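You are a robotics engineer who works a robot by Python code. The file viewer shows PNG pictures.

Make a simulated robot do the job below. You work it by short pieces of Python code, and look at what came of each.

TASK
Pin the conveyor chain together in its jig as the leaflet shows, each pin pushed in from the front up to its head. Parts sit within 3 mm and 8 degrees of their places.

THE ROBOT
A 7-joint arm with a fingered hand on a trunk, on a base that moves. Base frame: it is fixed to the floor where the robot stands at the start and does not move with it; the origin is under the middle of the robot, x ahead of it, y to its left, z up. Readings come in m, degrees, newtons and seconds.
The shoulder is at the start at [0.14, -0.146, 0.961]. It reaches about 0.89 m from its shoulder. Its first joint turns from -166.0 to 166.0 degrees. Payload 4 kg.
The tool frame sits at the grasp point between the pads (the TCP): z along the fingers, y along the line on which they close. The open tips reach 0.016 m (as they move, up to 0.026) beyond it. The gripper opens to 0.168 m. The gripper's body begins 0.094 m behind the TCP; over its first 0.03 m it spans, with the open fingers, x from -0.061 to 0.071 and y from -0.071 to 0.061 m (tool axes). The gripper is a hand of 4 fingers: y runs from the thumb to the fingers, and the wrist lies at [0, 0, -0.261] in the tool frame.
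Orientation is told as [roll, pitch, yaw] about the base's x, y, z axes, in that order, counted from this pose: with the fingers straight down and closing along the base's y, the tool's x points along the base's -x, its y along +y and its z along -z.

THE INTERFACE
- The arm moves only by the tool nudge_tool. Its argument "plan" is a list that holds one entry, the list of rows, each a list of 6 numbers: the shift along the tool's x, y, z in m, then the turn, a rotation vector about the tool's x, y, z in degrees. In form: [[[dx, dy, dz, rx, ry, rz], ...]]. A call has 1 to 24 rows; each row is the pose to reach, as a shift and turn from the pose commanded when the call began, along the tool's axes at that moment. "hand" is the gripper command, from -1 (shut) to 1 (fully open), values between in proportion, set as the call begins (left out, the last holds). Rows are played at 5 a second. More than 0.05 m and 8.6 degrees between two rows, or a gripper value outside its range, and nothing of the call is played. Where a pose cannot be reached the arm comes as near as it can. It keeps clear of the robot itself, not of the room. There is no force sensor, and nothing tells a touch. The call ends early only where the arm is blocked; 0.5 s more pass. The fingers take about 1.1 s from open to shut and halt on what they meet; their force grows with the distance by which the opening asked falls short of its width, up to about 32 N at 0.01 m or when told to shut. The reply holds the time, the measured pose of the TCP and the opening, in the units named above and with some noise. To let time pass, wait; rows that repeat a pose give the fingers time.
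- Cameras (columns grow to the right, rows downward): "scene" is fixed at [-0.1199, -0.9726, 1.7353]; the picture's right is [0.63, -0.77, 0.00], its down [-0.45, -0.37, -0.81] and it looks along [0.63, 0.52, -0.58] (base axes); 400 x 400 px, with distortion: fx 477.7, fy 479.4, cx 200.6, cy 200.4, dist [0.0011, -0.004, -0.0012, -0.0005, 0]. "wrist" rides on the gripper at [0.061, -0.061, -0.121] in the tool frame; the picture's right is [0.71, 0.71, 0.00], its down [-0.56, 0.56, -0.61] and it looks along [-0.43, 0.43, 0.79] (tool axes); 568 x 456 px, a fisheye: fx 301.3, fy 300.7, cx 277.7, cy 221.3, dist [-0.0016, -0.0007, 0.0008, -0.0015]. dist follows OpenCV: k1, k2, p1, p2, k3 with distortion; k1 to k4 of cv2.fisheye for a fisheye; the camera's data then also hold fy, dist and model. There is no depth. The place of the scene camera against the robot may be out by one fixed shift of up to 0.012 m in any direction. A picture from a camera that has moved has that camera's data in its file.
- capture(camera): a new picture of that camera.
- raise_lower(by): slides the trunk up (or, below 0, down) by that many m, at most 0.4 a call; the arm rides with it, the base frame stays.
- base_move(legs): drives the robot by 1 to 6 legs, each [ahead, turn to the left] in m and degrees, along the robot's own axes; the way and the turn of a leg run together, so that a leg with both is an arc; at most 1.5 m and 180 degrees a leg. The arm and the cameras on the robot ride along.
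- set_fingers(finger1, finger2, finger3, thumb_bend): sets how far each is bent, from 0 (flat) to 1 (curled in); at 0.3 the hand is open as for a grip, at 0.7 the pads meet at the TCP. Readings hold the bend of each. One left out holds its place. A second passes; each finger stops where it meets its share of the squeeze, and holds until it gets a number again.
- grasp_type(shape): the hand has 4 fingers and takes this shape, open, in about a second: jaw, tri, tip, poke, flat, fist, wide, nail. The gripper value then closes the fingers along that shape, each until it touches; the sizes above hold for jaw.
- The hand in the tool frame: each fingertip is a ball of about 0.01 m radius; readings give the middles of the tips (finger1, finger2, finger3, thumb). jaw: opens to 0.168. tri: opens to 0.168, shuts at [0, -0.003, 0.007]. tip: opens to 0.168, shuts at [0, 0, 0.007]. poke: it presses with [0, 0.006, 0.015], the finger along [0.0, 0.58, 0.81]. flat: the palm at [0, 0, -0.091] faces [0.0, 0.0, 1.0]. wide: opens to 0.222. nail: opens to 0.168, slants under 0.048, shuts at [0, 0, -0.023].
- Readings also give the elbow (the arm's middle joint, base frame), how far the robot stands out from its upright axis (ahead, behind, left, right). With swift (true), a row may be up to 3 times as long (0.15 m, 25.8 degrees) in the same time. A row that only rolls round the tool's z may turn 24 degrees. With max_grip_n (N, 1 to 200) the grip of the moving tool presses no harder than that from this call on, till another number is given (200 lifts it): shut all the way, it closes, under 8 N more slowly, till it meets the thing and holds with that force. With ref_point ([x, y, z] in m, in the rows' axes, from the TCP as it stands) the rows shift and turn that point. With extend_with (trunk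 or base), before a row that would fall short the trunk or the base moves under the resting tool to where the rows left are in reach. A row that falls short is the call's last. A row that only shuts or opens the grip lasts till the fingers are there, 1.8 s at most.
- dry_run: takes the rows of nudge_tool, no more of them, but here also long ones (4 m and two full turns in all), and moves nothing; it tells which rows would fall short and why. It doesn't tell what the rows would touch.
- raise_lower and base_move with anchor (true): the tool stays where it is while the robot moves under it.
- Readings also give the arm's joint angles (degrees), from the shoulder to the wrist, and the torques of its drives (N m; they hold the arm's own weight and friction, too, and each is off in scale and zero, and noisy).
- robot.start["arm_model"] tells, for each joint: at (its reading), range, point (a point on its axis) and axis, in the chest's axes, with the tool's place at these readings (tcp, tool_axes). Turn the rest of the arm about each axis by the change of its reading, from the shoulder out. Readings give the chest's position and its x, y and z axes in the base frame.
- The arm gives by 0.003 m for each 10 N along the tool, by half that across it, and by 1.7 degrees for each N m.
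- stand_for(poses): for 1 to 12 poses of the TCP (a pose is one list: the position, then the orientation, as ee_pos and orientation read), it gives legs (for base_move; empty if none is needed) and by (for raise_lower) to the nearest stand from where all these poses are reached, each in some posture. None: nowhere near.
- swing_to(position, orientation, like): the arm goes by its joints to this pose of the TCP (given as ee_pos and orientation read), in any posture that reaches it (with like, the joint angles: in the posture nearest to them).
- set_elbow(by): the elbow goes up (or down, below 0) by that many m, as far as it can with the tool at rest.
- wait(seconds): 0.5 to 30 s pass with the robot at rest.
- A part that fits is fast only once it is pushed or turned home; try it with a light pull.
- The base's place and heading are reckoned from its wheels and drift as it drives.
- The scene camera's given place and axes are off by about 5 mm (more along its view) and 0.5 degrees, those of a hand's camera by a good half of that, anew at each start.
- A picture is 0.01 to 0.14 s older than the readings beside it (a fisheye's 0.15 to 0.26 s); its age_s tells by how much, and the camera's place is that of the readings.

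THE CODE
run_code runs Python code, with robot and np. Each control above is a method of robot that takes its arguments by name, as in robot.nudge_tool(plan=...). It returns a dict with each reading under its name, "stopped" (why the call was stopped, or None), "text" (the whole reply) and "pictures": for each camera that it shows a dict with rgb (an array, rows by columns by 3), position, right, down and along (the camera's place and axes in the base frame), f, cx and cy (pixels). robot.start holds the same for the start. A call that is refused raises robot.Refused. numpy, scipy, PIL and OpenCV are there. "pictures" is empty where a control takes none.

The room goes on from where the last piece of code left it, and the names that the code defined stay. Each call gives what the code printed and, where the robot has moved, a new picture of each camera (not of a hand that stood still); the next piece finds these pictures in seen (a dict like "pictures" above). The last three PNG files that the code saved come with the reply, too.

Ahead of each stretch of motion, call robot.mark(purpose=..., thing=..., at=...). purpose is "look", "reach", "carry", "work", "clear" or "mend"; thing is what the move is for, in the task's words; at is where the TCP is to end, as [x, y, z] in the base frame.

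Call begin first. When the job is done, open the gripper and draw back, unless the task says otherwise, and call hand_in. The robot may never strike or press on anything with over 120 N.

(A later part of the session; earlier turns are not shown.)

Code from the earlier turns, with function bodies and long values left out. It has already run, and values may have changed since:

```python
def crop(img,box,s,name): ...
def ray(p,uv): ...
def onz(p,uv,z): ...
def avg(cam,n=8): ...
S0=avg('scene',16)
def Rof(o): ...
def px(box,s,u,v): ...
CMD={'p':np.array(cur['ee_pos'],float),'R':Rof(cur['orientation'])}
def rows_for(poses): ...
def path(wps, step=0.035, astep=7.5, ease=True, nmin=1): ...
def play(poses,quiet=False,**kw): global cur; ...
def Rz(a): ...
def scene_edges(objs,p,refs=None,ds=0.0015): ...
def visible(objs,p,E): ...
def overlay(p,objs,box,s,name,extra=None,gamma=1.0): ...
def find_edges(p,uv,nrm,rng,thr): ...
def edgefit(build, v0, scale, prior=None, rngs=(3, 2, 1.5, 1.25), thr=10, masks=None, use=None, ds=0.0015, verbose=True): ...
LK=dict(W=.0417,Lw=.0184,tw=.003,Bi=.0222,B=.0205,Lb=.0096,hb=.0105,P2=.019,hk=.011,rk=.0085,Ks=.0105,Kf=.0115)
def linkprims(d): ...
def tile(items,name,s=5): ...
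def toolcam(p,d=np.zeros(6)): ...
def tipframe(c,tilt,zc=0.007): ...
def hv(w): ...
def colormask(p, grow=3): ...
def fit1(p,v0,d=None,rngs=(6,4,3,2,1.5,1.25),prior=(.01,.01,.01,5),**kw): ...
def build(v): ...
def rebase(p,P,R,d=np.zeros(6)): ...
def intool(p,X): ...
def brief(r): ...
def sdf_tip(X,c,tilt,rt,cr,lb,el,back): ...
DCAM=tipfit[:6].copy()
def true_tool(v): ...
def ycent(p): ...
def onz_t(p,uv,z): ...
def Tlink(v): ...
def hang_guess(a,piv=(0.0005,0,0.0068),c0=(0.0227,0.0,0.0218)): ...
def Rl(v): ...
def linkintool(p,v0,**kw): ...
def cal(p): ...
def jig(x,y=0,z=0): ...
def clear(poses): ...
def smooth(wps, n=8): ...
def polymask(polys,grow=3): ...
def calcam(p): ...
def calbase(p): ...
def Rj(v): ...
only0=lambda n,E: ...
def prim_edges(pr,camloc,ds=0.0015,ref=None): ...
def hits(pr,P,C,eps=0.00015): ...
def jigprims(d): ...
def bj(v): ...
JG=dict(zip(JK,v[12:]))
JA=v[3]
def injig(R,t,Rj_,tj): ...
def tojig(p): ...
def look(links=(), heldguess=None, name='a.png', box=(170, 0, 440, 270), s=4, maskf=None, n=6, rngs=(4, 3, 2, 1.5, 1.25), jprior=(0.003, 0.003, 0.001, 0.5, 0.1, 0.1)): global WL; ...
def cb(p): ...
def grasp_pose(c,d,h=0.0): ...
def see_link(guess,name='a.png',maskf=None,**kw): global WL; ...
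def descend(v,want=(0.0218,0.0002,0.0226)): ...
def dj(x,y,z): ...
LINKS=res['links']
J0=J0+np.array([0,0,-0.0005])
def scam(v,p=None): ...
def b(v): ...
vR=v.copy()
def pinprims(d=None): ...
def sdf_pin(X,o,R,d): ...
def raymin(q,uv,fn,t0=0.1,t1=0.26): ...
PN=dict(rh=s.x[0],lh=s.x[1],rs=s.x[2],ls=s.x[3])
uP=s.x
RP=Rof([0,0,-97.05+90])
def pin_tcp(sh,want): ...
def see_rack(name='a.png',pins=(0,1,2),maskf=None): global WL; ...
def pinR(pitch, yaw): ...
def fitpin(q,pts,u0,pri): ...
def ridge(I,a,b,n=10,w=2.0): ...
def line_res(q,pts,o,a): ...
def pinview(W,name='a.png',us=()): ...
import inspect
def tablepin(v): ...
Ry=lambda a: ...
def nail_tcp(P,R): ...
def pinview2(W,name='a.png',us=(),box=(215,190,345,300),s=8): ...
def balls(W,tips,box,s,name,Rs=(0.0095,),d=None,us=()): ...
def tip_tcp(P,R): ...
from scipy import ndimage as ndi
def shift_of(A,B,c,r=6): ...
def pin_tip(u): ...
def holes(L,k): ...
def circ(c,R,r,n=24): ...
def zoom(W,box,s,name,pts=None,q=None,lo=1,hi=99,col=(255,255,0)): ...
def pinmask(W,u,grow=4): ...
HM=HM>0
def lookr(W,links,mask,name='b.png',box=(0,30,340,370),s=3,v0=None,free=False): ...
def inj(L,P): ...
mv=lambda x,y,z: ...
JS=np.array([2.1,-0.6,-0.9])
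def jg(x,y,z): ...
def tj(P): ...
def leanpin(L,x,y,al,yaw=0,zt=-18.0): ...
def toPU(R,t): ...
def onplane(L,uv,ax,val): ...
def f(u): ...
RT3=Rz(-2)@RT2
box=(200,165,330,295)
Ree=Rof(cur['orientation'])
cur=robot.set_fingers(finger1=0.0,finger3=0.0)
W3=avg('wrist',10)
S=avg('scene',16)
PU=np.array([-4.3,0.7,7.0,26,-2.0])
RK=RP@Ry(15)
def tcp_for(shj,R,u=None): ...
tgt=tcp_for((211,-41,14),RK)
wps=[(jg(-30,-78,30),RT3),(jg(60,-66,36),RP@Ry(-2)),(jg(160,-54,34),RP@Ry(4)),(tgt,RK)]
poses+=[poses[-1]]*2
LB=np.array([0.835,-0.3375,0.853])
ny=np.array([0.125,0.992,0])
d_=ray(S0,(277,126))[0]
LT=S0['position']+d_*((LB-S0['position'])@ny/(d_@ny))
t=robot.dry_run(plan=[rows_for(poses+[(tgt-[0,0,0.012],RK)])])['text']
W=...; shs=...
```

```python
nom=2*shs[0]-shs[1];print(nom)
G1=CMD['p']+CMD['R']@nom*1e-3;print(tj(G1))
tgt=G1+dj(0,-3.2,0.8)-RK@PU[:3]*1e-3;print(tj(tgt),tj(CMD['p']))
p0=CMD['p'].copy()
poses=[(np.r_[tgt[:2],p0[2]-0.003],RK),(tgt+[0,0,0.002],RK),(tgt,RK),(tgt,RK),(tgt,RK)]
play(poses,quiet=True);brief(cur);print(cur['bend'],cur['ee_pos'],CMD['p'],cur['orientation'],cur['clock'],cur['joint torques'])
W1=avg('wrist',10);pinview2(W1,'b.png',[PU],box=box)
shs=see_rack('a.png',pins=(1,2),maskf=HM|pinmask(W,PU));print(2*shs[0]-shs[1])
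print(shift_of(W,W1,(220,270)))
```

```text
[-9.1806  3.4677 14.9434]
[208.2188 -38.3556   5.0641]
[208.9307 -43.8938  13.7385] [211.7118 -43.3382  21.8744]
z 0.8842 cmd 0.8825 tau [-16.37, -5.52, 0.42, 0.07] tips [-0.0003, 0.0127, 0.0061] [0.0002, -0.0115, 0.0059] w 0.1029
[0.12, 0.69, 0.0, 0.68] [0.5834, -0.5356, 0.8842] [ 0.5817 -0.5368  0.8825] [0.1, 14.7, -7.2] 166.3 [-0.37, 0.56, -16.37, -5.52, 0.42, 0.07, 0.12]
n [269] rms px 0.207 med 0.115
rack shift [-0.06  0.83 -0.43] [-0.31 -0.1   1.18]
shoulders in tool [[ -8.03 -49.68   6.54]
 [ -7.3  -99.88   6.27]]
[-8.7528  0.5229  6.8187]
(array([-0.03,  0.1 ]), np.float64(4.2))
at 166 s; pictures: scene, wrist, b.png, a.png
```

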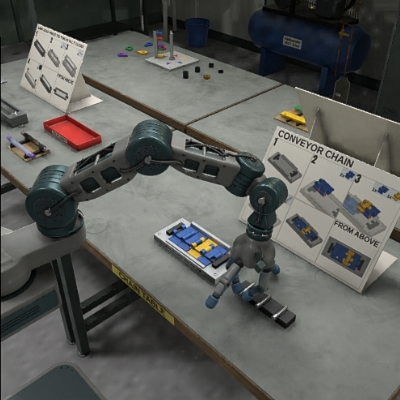

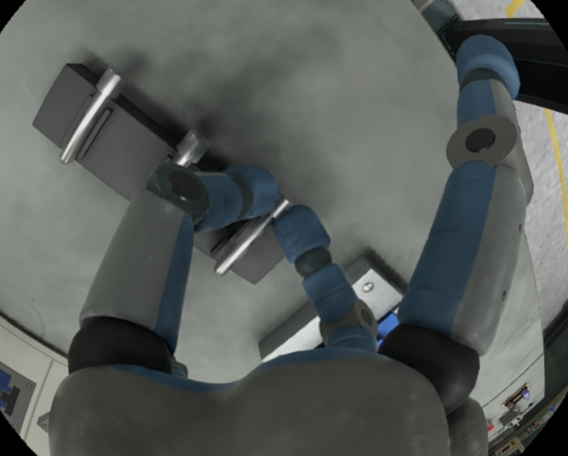

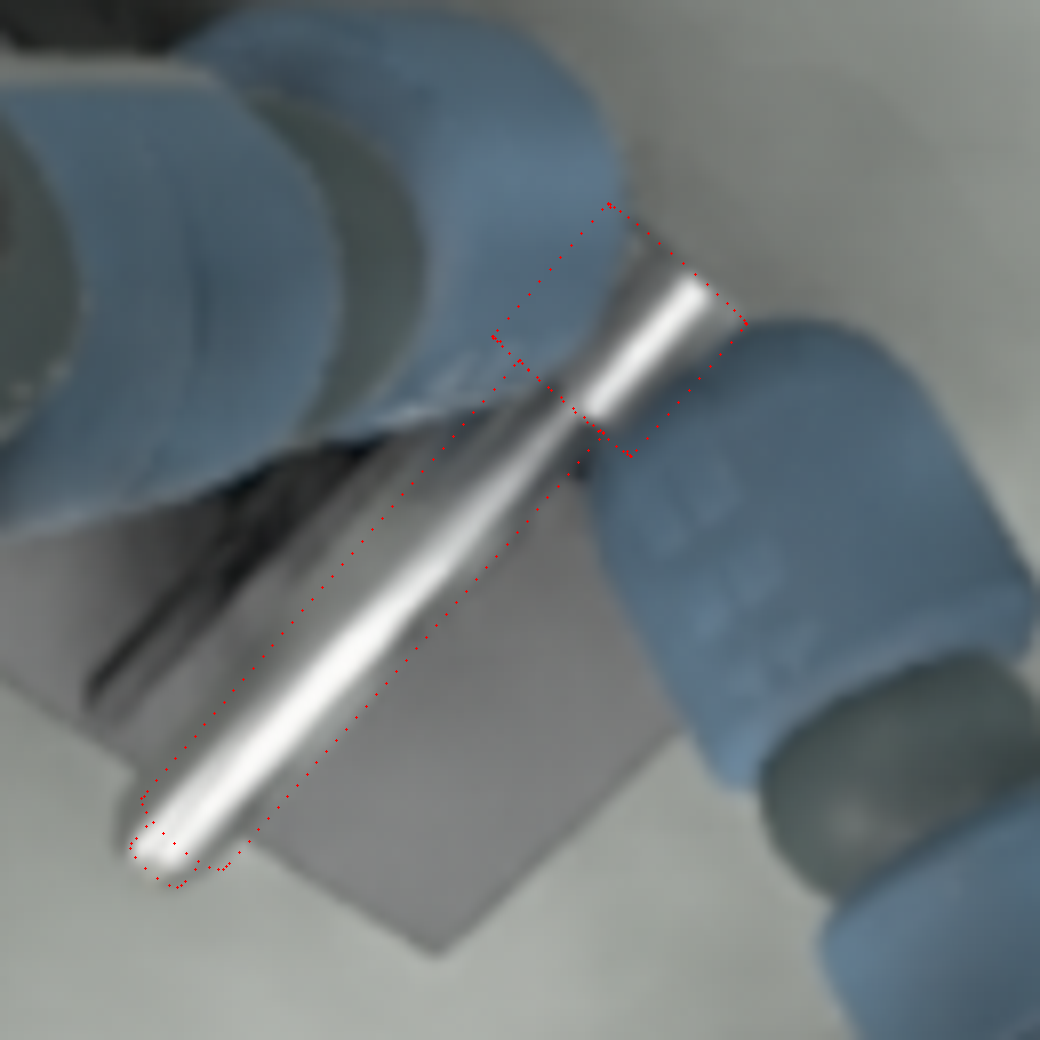

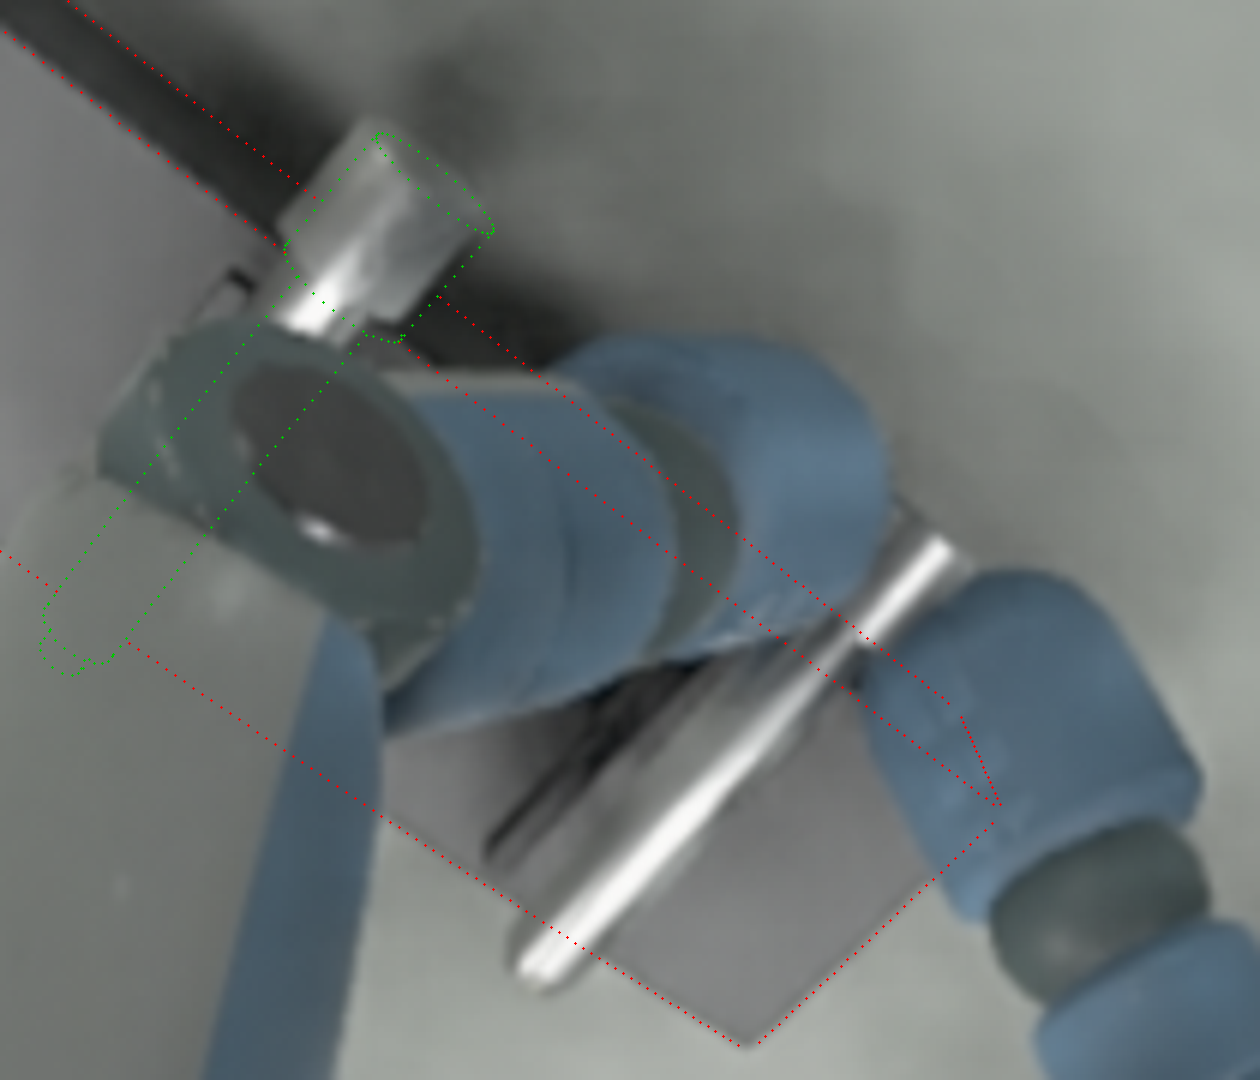

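```python
p=CMD['p']+dj(0,1.2,-1.2)
play([(p,RK)]*2,quiet=True);brief(cur)
play([(p,RK)]*3,hand=hv(0.028),max_grip_n=200,quiet=True);brief(cur);print(cur['bend'],cur['ee_pos'],CMD['p'],cur['orientation'],cur['clock'],cur['joint torques'])
W=avg('wrist',10);pinview2(W,'b.png',[[-4.3,0.7,7.0,15,0]],box=box)
```

```text
z 0.8813 cmd 0.8813 tau [-16.89, -5.45, 0.42, 0.25] tips [-0.0003, 0.0127, 0.0061] [0.0002, -0.0115, 0.0059] w 0.1029
z 0.8829 cmd 0.8813 tau [-16.43, -5.18, 0.48, 0.14] tips [0.0006, 0.0244, 0.0061] [0.0002, -0.0225, 0.0058] w 0.0298
[0.05, 0.63, 0.04, 0.63] [0.5858, -0.535, 0.8829] [ 0.5829 -0.5369  0.8813] [0.0, 14.8, -7.2] 168.2 [0.03, 0.35, -16.43, -5.18, 0.48, 0.14, 0.08]
at 168 s; pictures: scene, wrist, b.png
```

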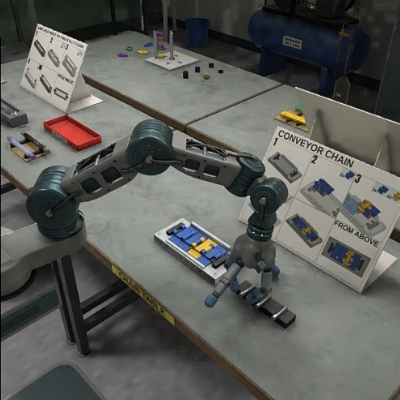

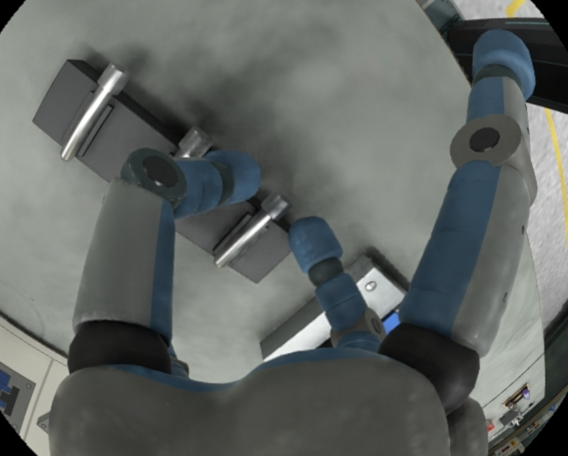

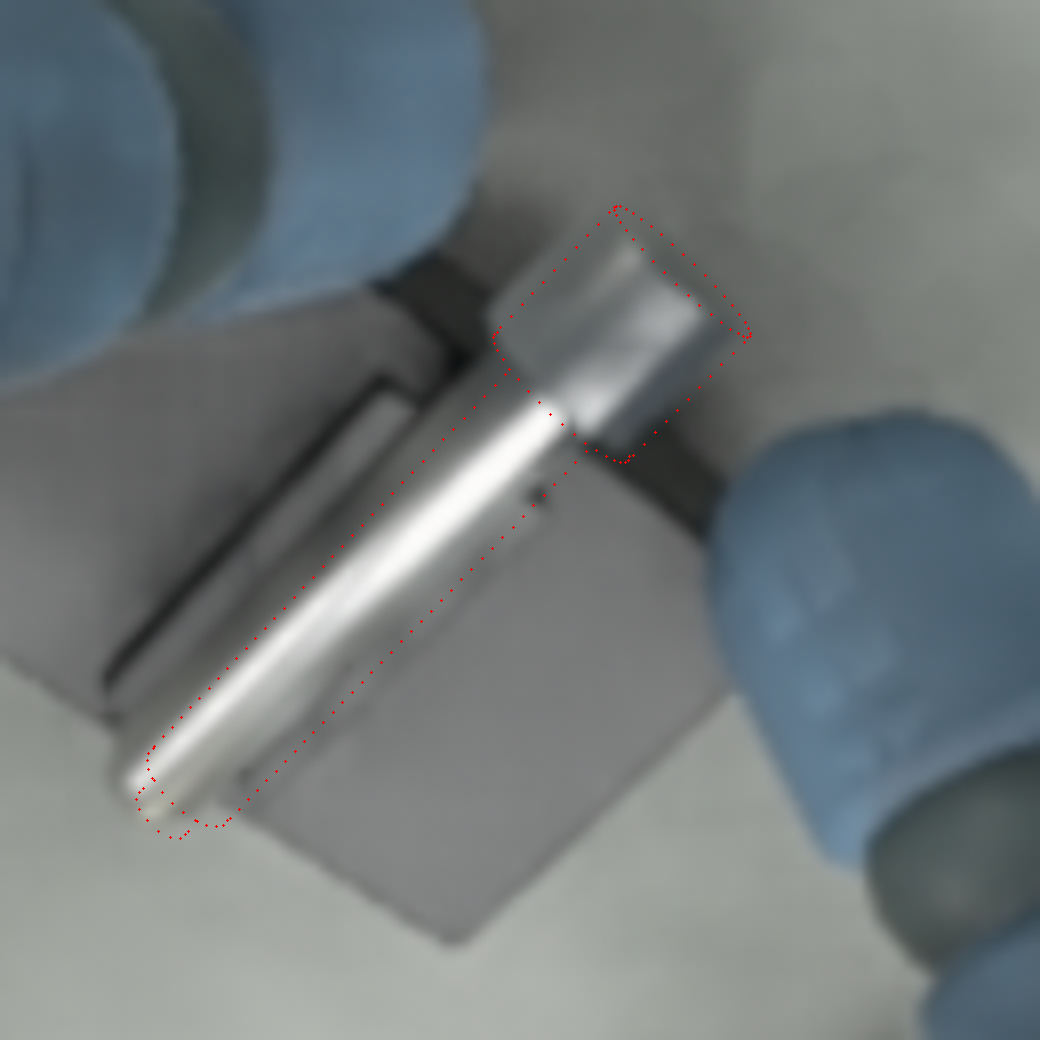

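```python
q=rebase(W,CMD['p'],CMD['R'],DCAM);ZA=0.8721
SH=onz(q,px(box,8,552,384),ZA)[0];TP=onz(q,px(box,8,146,806),ZA)[0];print(tj(SH),tj(TP),np.linalg.norm(TP-SH))
RG=RP@Ry(-3);TM=np.array([0,0.0008,0.0063])
p=tip_tcp(SH+dj(0,-5.9,1.3),RG);print(p,tj(p))
robot.mark(purpose='reach',thing='first pin',at=p.round(4).tolist())
poses=path([(p,RG)],step=0.01,astep=5);poses+=[poses[-1]]*2
play(poses,quiet=True);brief(cur);print(cur['bend'],cur['ee_pos'],CMD['p'],cur['orientation'],cur['clock'],cur['joint torques'],cur['joint angles'])
W0=avg('wrist',10)
a=dj(0,1,0)*1e3;Rl_=np.array([np.cross(a,[0,0,1]),a,[0,0,1]]).T
PU=toPU(Rl_,SH);print(PU.round(2));pinview(W0,'b.png',[PU])
shs=see_rack('a.png',pins=(1,2),maskf=ndi.binary_dilation(HM,iterations=18)|pinmask(W0,PU));print(2*shs[0]-shs[1])
```

```text
[208.6824 -40.2582   3.2974] [208.6594   1.5053   3.2974] 0.04176345276056312
[ 0.5791 -0.537   0.8797] [209.484  -46.4838  10.8888]
z 0.88 cmd 0.8797 tau [-15.37, -5.69, 0.06, 0.0] tips [0.0006, 0.0244, 0.0061] [0.0002, -0.0225, 0.0058] w 0.0298
[0.05, 0.63, 0.04, 0.63] [0.5822, -0.5358, 0.88] [ 0.5791 -0.537   0.8797] [0.0, -3.3, -7.2] 170.1 [0.33, 0.16, -15.37, -5.69, 0.06, 0.0, 0.07] [-4.0, 63.8, 43.6, 79.5, -4.8, 55.2, -145.8]
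[-5.82  0.77  7.91 -3.   -0.29]
n [224] rms px 0.154 med 0.066
rack shift [ 1.12 -0.08 -1.43] [0.15 0.61 0.29]
shoulders in tool [[  -7.32  -50.53    7.2 ]
 [  -7.08 -100.73    7.46]]
[-7.5629 -0.3232  6.9436]
at 170 s; pictures: scene, wrist, b.png, a.png
```

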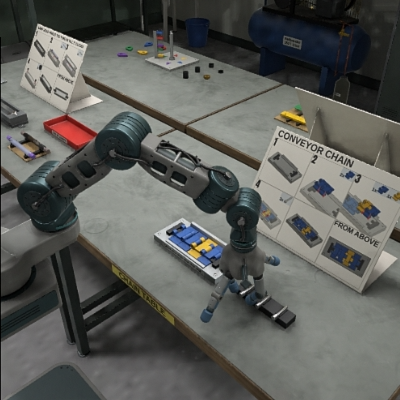

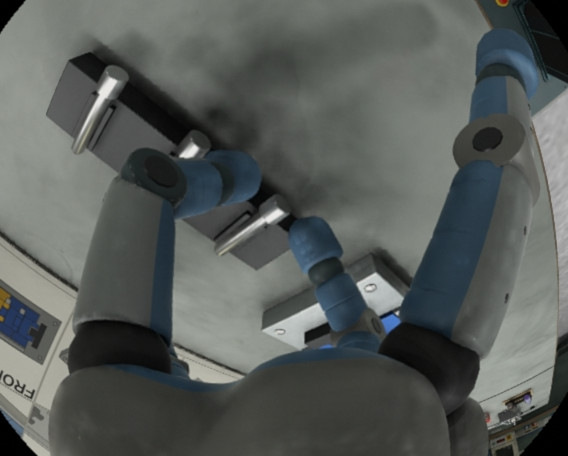

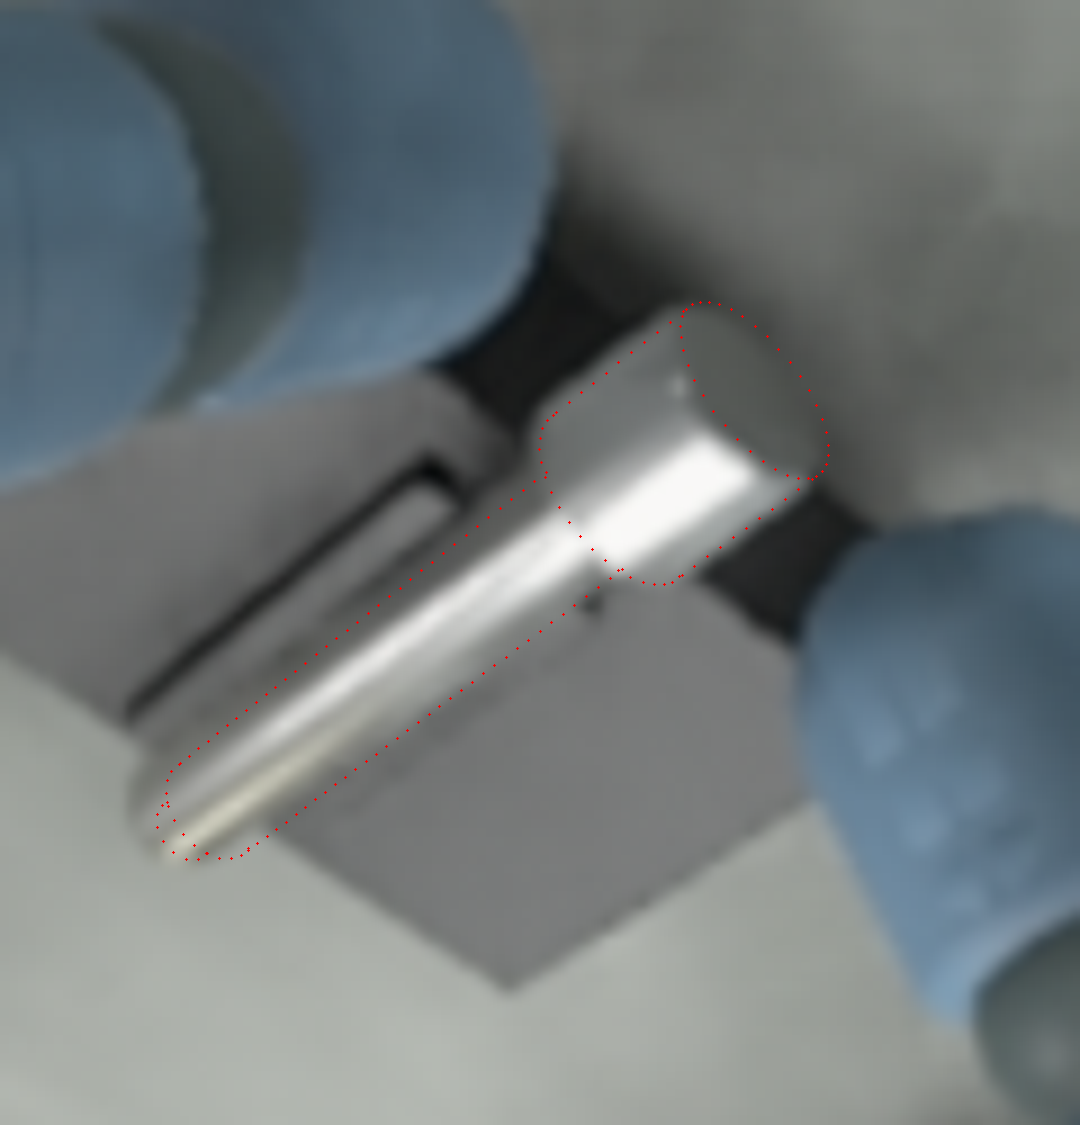

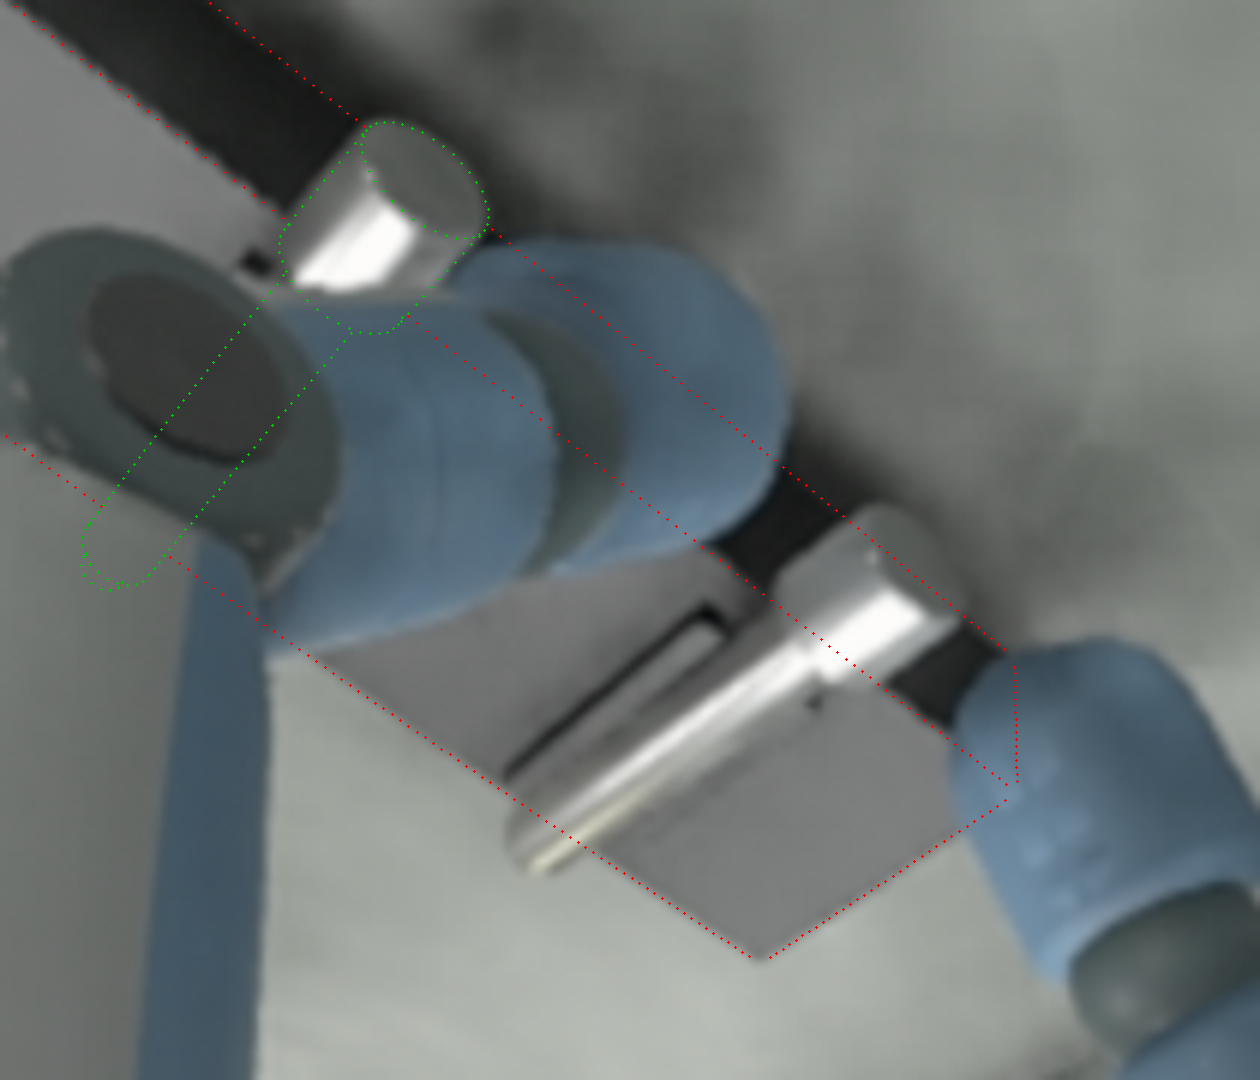

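```python
p=CMD['p']+RG@np.array([-0.0002,-0.0008,0])
play([(p,RG)]*4,hand=hv(0.002),max_grip_n=20,quiet=True);brief(cur);print(cur['bend'],cur['ee_pos'],CMD['p'],cur['clock'],cur['joint torques'])
W1=avg('wrist',10);PU=np.array([-6.1,0.9,7.9,-3,-0.3]);pinview(W1,'b.png',[PU])
```

```text
z 0.8809 cmd 0.8797 tau [-15.63, -5.08, -0.15, 0.28] tips [-0.0005, 0.0143, 0.0056] [0.0001, -0.011, 0.0052] w 0.0108
[0.24, 0.68, 0.21, 0.68] [0.582, -0.537, 0.8809] [ 0.5792 -0.5378  0.8797] 172.4 [-0.59, 0.05, -15.63, -5.08, -0.15, 0.28, 0.05]
at 172 s; pictures: scene, wrist, b.png
```

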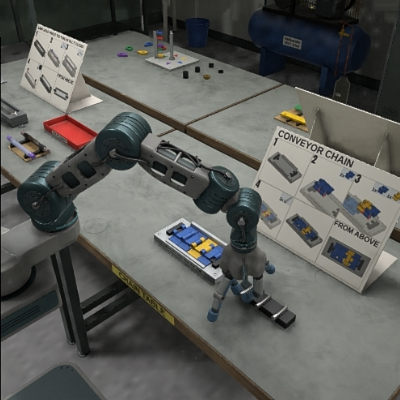

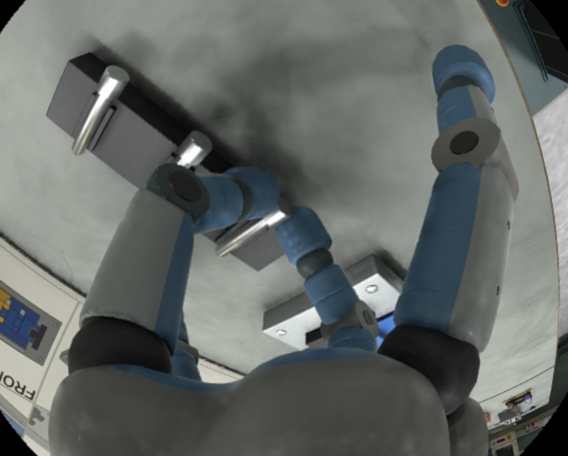

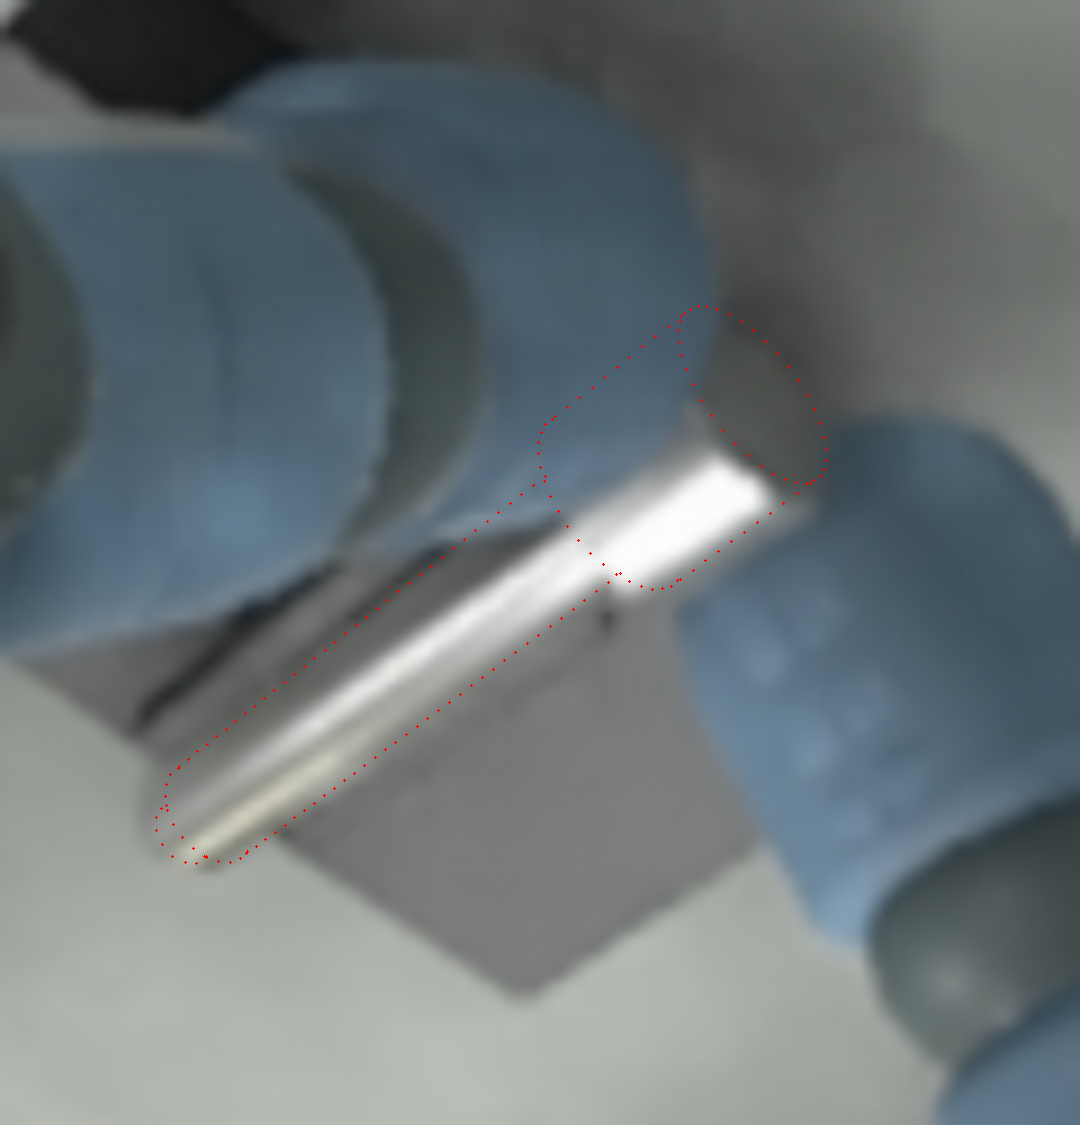

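```python
PN['ls']=0.042
PU=np.array([-6.3,1.6,6.9,-4.3,-0.3])
RI=RP@Ry(-0.5)
tgt=jg(39,-28.5,13)-RI@pin_tip(PU)*1e-3;print(tj(tgt))
robot.mark(purpose='carry',thing='first pin',at=tgt.round(4).tolist())
cur=robot.set_fingers(finger1=0.0,finger3=0.0);brief(cur);print(cur['bend'])
p0=CMD['p'].copy()
play([(p0+dj(0,0,3),RG),(p0+dj(0,-1,9),RG),(p0+dj(-2,-4,16),RG),(p0+dj(-3,-6,18),RG),(p0+dj(-3,-6,18),RG)],quiet=True);brief(cur);print(cur['bend'],cur['clock'])
W2=avg('wrist',10);pinview(W2,'b.png',[PU]);print(shift_of(W1,W2,(222,254)),shift_of(W1,W2,(283,213)))
```

```text
[ 40.6251 -76.7595  22.6283]
z 0.881 cmd 0.8797 tau [-15.64, -5.37, -0.08, 0.07] tips [0.0002, 0.0131, 0.0063] [-0.0003, -0.0121, 0.006] w 0.1096
[0.06, 0.69, 0.07, 0.68]
z 0.8994 cmd 0.8977 tau [-15.75, -5.32, 0.06, -0.05] tips [0.0002, 0.0131, 0.0063] [-0.0003, -0.0121, 0.006] w 0.1095
[0.07, 0.69, 0.05, 0.68] 174.6
(array([ 0.73, -1.16]), np.float64(5.8)) (array([-0.89, -0.74]), np.float64(9.4))
at 175 s; pictures: scene, wrist, b.png
```

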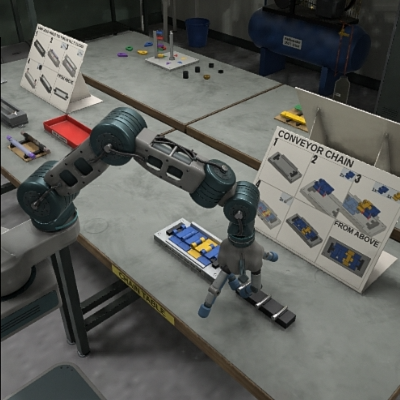

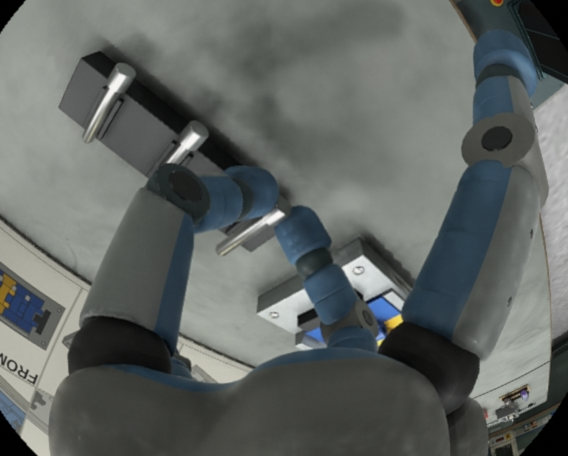

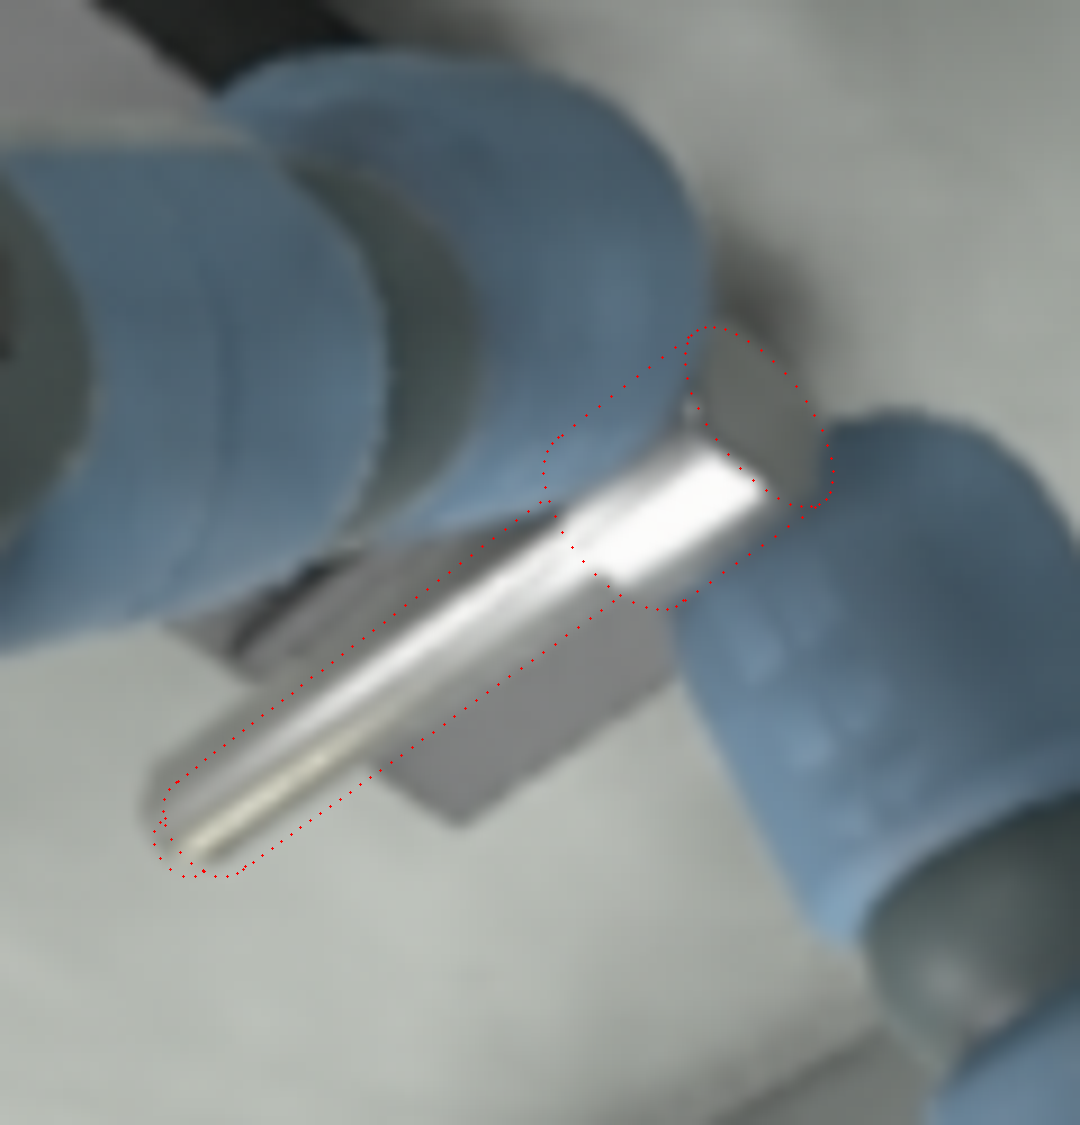

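```python
PU=np.array([-6.3,1.0,6.9,-5.0,-0.8])
RI=RP@Ry(-1.0)
tgt=jg(39,-28.5,13)-RI@pin_tip(PU)*1e-3;print(tj(tgt))
wps=[(jg(165,-76,32),RG),(jg(70,-80,29),RI),(tgt,RI)]
poses=path(smooth(wps),step=0.03);poses+=[poses[-1]]*2
print(len(poses),clear(poses))
play(poses,quiet=True);brief(cur);print(cur['bend'],cur['ee_pos'],CMD['p'],cur['orientation'],cur['clock'])
W3=avg('wrist',12);pinview(W3,'a.png',[PU])
LINKS=[LINKS[0],LINKS[1],(0.0203,0.0007,0),(0.058,0.0007,0)]
def look2(W,links,mask,name='b.png',box=(100,30,440,370),s=3,v0=None,lz=0.0017,fitl=True):
    q=rebase(W,CMD['p'],CMD['R'],DCAM);q['mask']=mask;lp=linkprims(LK);jp=jigprims(JG)
    def b(v):
        R=Rj(v[:6]);ls=np.reshape(v[6:],(-1,3)) if fitl else links
        return [(q,[(R,np.array(v[:3]),jp)]+[(R@Rz(a),v[:3]+R@np.array([x,y,lz]),lp) for x,y,a in ls])]
    v0=[*(J0+dj(*JS)),JA+0.25,0.2,0.1] if v0 is None else list(v0[:6])
    n=len(links) if fitl else 0
    v=edgefit(b,v0+[x for l in links[:n] for x in l],[.001]*3+[1]*3+[.001,.001,1]*n,prior=[.004,.004,.003,.5,.3,.3]+[.003,.001,1.5]*n,rngs=(5,4,3,2,1.5,1.25),ds=0.0015)
    o=b(v)[0][1];overlay(q,o,box,s,name,gamma=0.8)
    print('jig shift',(Rz(JA).T@(v[:3]-J0)*1e3).round(2),(v[3:6]-[JA,0,0]).round(2));print('links',(np.reshape(v[6:],(-1,3))*[1e3,1e3,1]).round(2).tolist())
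    return dict(q=q,v=v,objs=o,Rj=Rj(v[:6]),tj=v[:3],links=[tuple(l) for l in np.reshape(v[6:],(-1,3))])
L=look2(W3,LINKS,HM|pinmask(W3,PU),box=(60,90,400,390))
print('tip',inj(L,CMD['p']+CMD['R']@pin_tip(PU)*1e-3).round(2))
```

```text
[ 39.6604 -76.8104  22.7188]
9 0.12
z 0.893 cmd 0.8915 tau [-11.98, -5.14, -0.03, 0.1] tips [0.0002, 0.0131, 0.0063] [-0.0003, -0.0121, 0.006] w 0.1095
[0.07, 0.69, 0.05, 0.68] [0.5727, -0.3621, 0.893] [ 0.5707 -0.3647  0.8915] [-0.1, -1.1, -7.2] 176.6
n [870] rms px 0.335 med 0.155
jig shift [ 2.75 -0.78 -0.57] [0.36 0.08 0.07]
links [[-59.08, 0.94, -0.4], [-20.05, 1.04, -1.01], [20.09, 0.61, 0.11], [58.22, 0.1, -1.81]]
tip [[ 38.16 -28.58  12.68]]
at 177 s; pictures: scene, wrist, a.png, b.png
```

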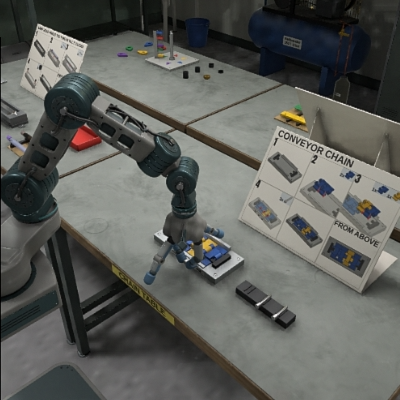

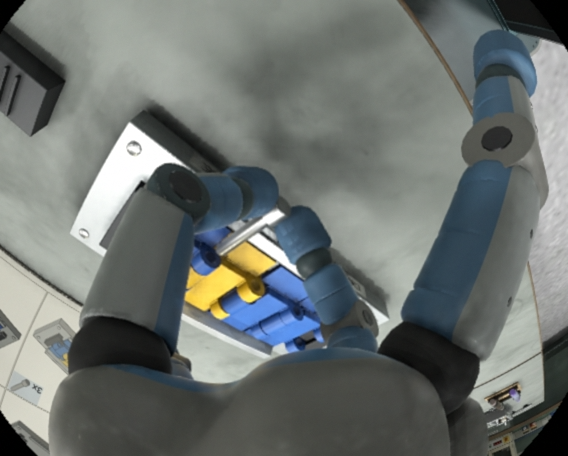

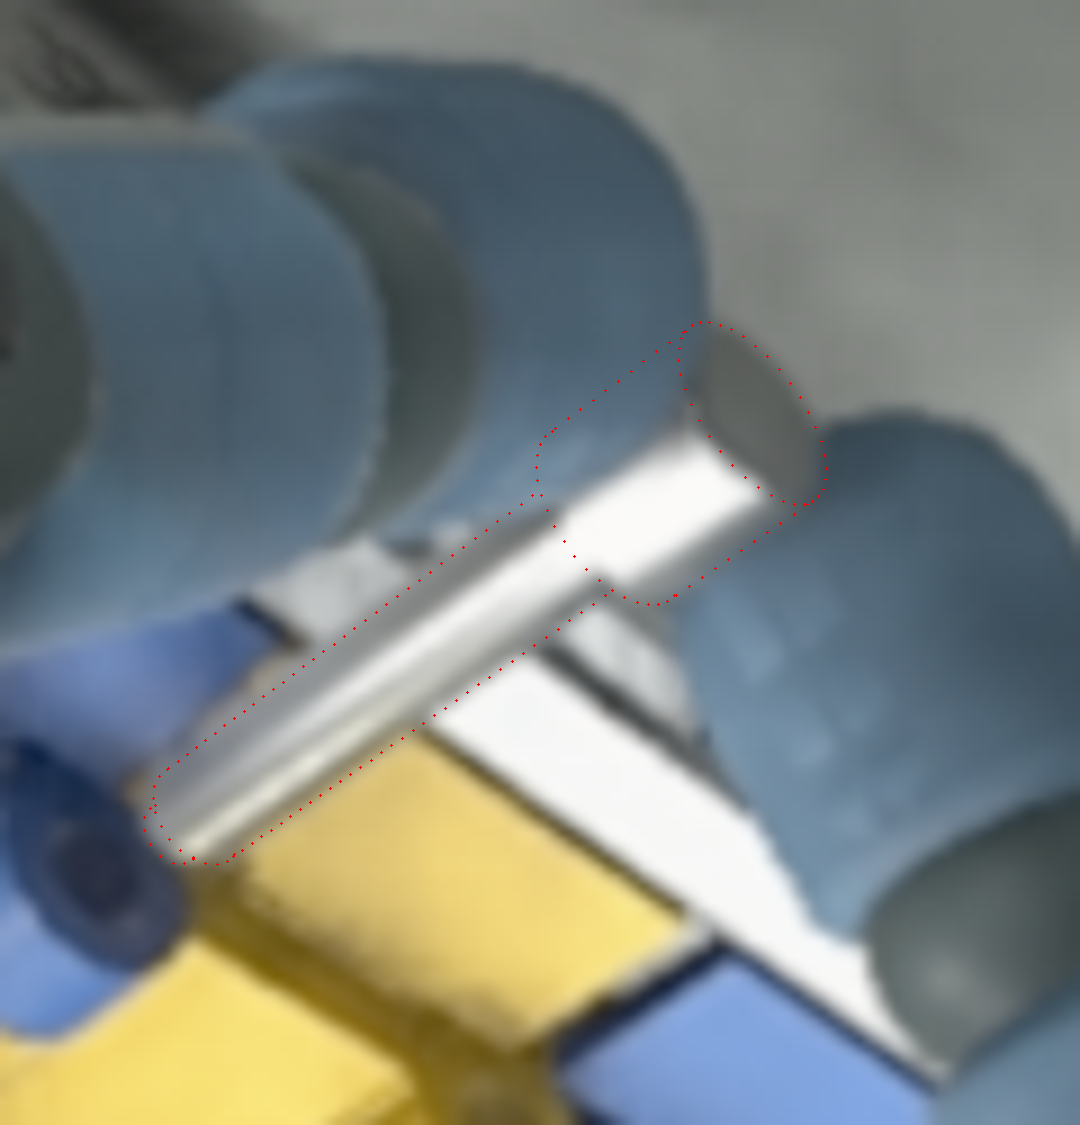

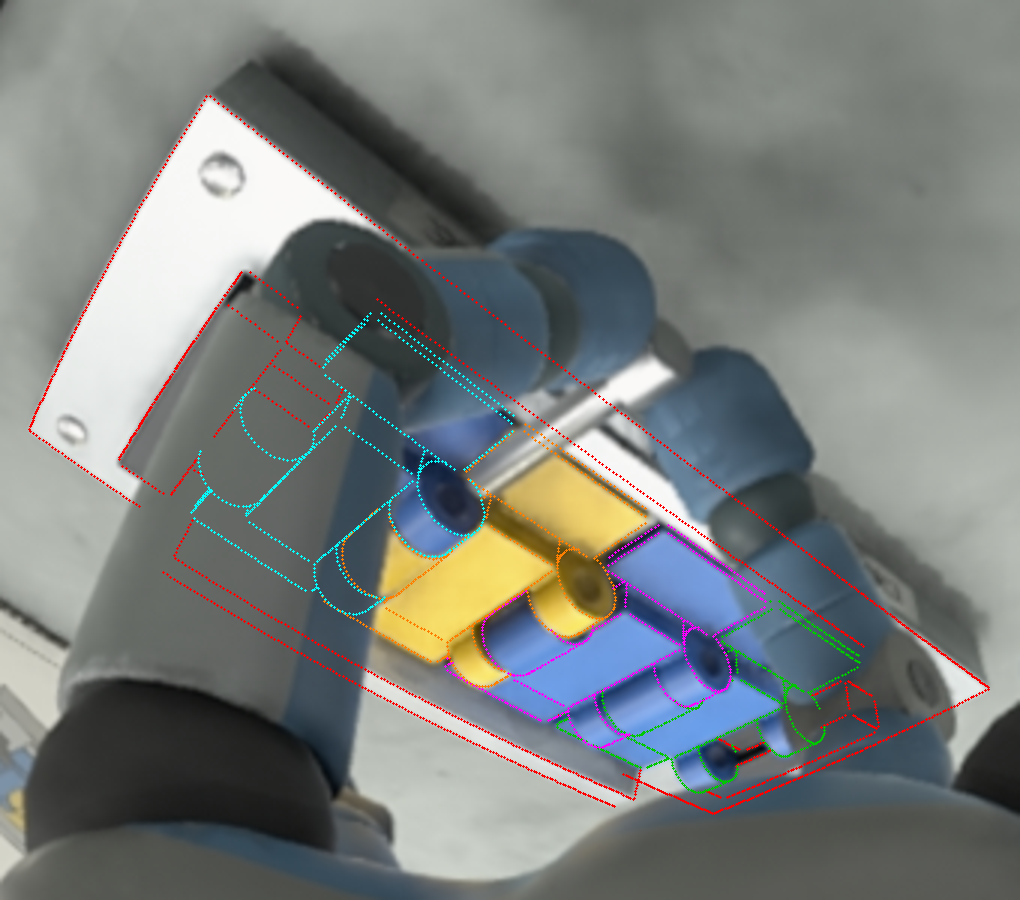

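```python
q=L['q'];zb=(188,234,234,280)
c,R=holes(L,4);print(inj(L,c).round(2))
c3=L['objs'][3][1]+L['objs'][3][0]@np.array([LK['P2'],-LK['Ks'],LK['hk']]);print(inj(L,c3).round(2))
zoom(W3,zb,22,'a.png',np.r_[circ(c,R,0.0045),circ(c,R,0.008,40),c[None]],q,hi=85)
```

```text
[[ 38.95 -20.28  10.23]]
[[38.73 -9.45 10.23]]
at 177 s; pictures: a.png
```

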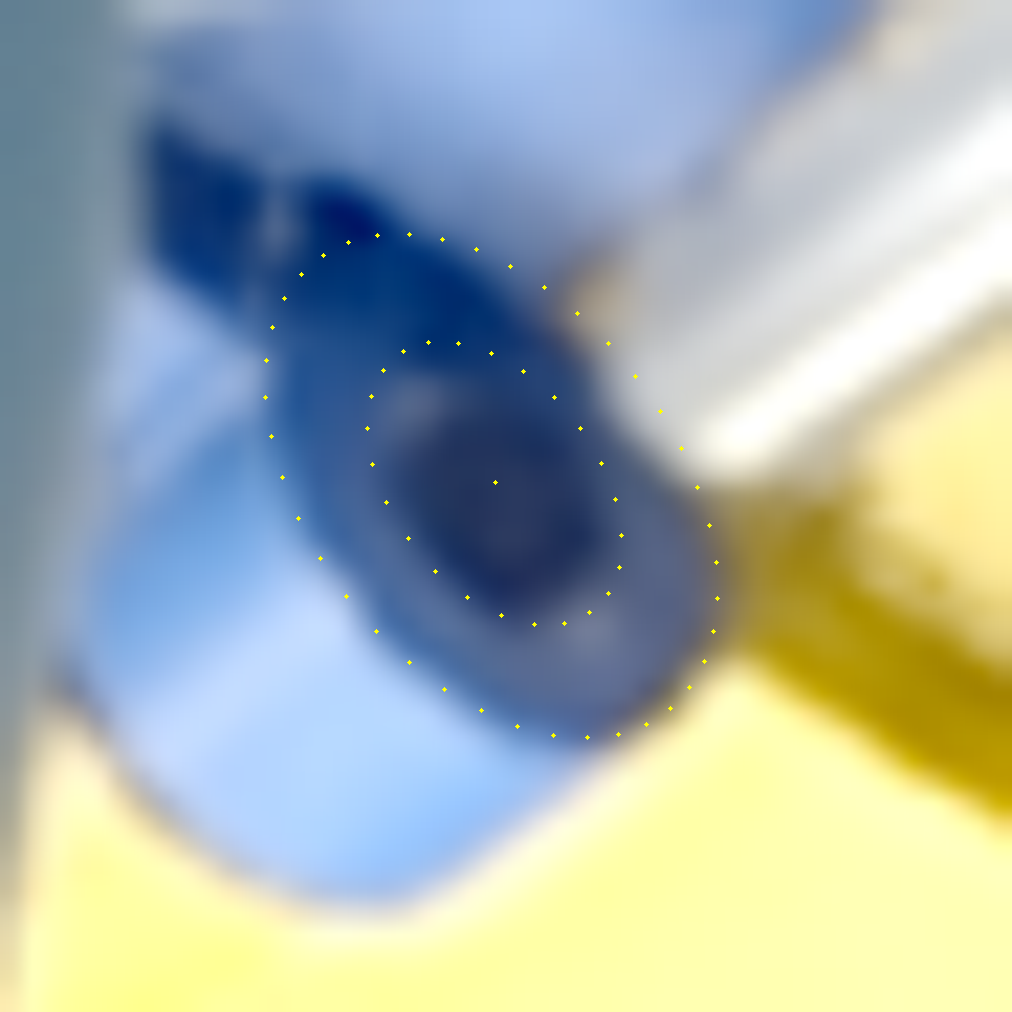

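```python
RJ1=L['Rj'];p0=CMD['p'].copy()
mv=lambda x,y,z:(p0+RJ1@np.array([x,y,z])*1e-3,RI)
robot.mark(purpose='work',thing='first pin',at=mv(0.6,22,-1.8)[0].round(4).tolist())
play([mv(0.6,3.5,-1.8),mv(0.6,7,-1.8),mv(0.6,9.3,-1.8),mv(0.6,9.3,-1.8),mv(0.6,9.3,-1.8)],quiet=True);brief(cur);print(cur['ee_pos'],CMD['p'],cur['orientation'],cur['clock'],cur['joint torques'])
W4=avg('wrist',16);v0=L['v'].copy();v0[:3]+=dj(0,1,0);L=look2(W4,L['links'],HM|pinmask(W4,PU),box=(60,90,400,390),v0=v0,name='c.png');q=L['q']
print('tip',inj(L,CMD['p']+CMD['R']@pin_tip(PU)*1e-3).round(2),shift_of(W3,W4,(283,213)))
c=L['tj']+L['Rj']@np.array([38.65,-20.3,10.9])*1e-3
zoom(W4,(200,228,246,274),22,'b.png',np.r_[circ(c,L['Rj'],0.0045),c[None]],q,hi=92);pinview(W4,'a.png',[PU])
```

```text
z 0.8908 cmd 0.8897 tau [-12.72, -4.64, 0.0, -0.07] tips [0.0002, 0.0131, 0.0063] [-0.0003, -0.0121, 0.006] w 0.1095
[0.583, -0.3653, 0.8908] [ 0.5799 -0.3664  0.8897] [-0.1, -1.1, -7.2] 177.7 [-0.25, 0.58, -12.72, -4.64, 0.0, -0.07, 0.08]
n [817] rms px 0.351 med 0.176
jig shift [ 1.8  -1.2  -0.25] [ 0.43  0.02 -0.06]
links [[-58.44, 0.95, 0.63], [-19.79, 0.99, -0.38], [19.93, 0.63, -0.06], [57.72, 0.7, -0.4]]
tip [[ 39.69 -18.88  10.57]] (array([ 0.13, -0.11]), np.float64(2.9))
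at 178 s; pictures: scene, wrist, c.png, b.png, a.png
```

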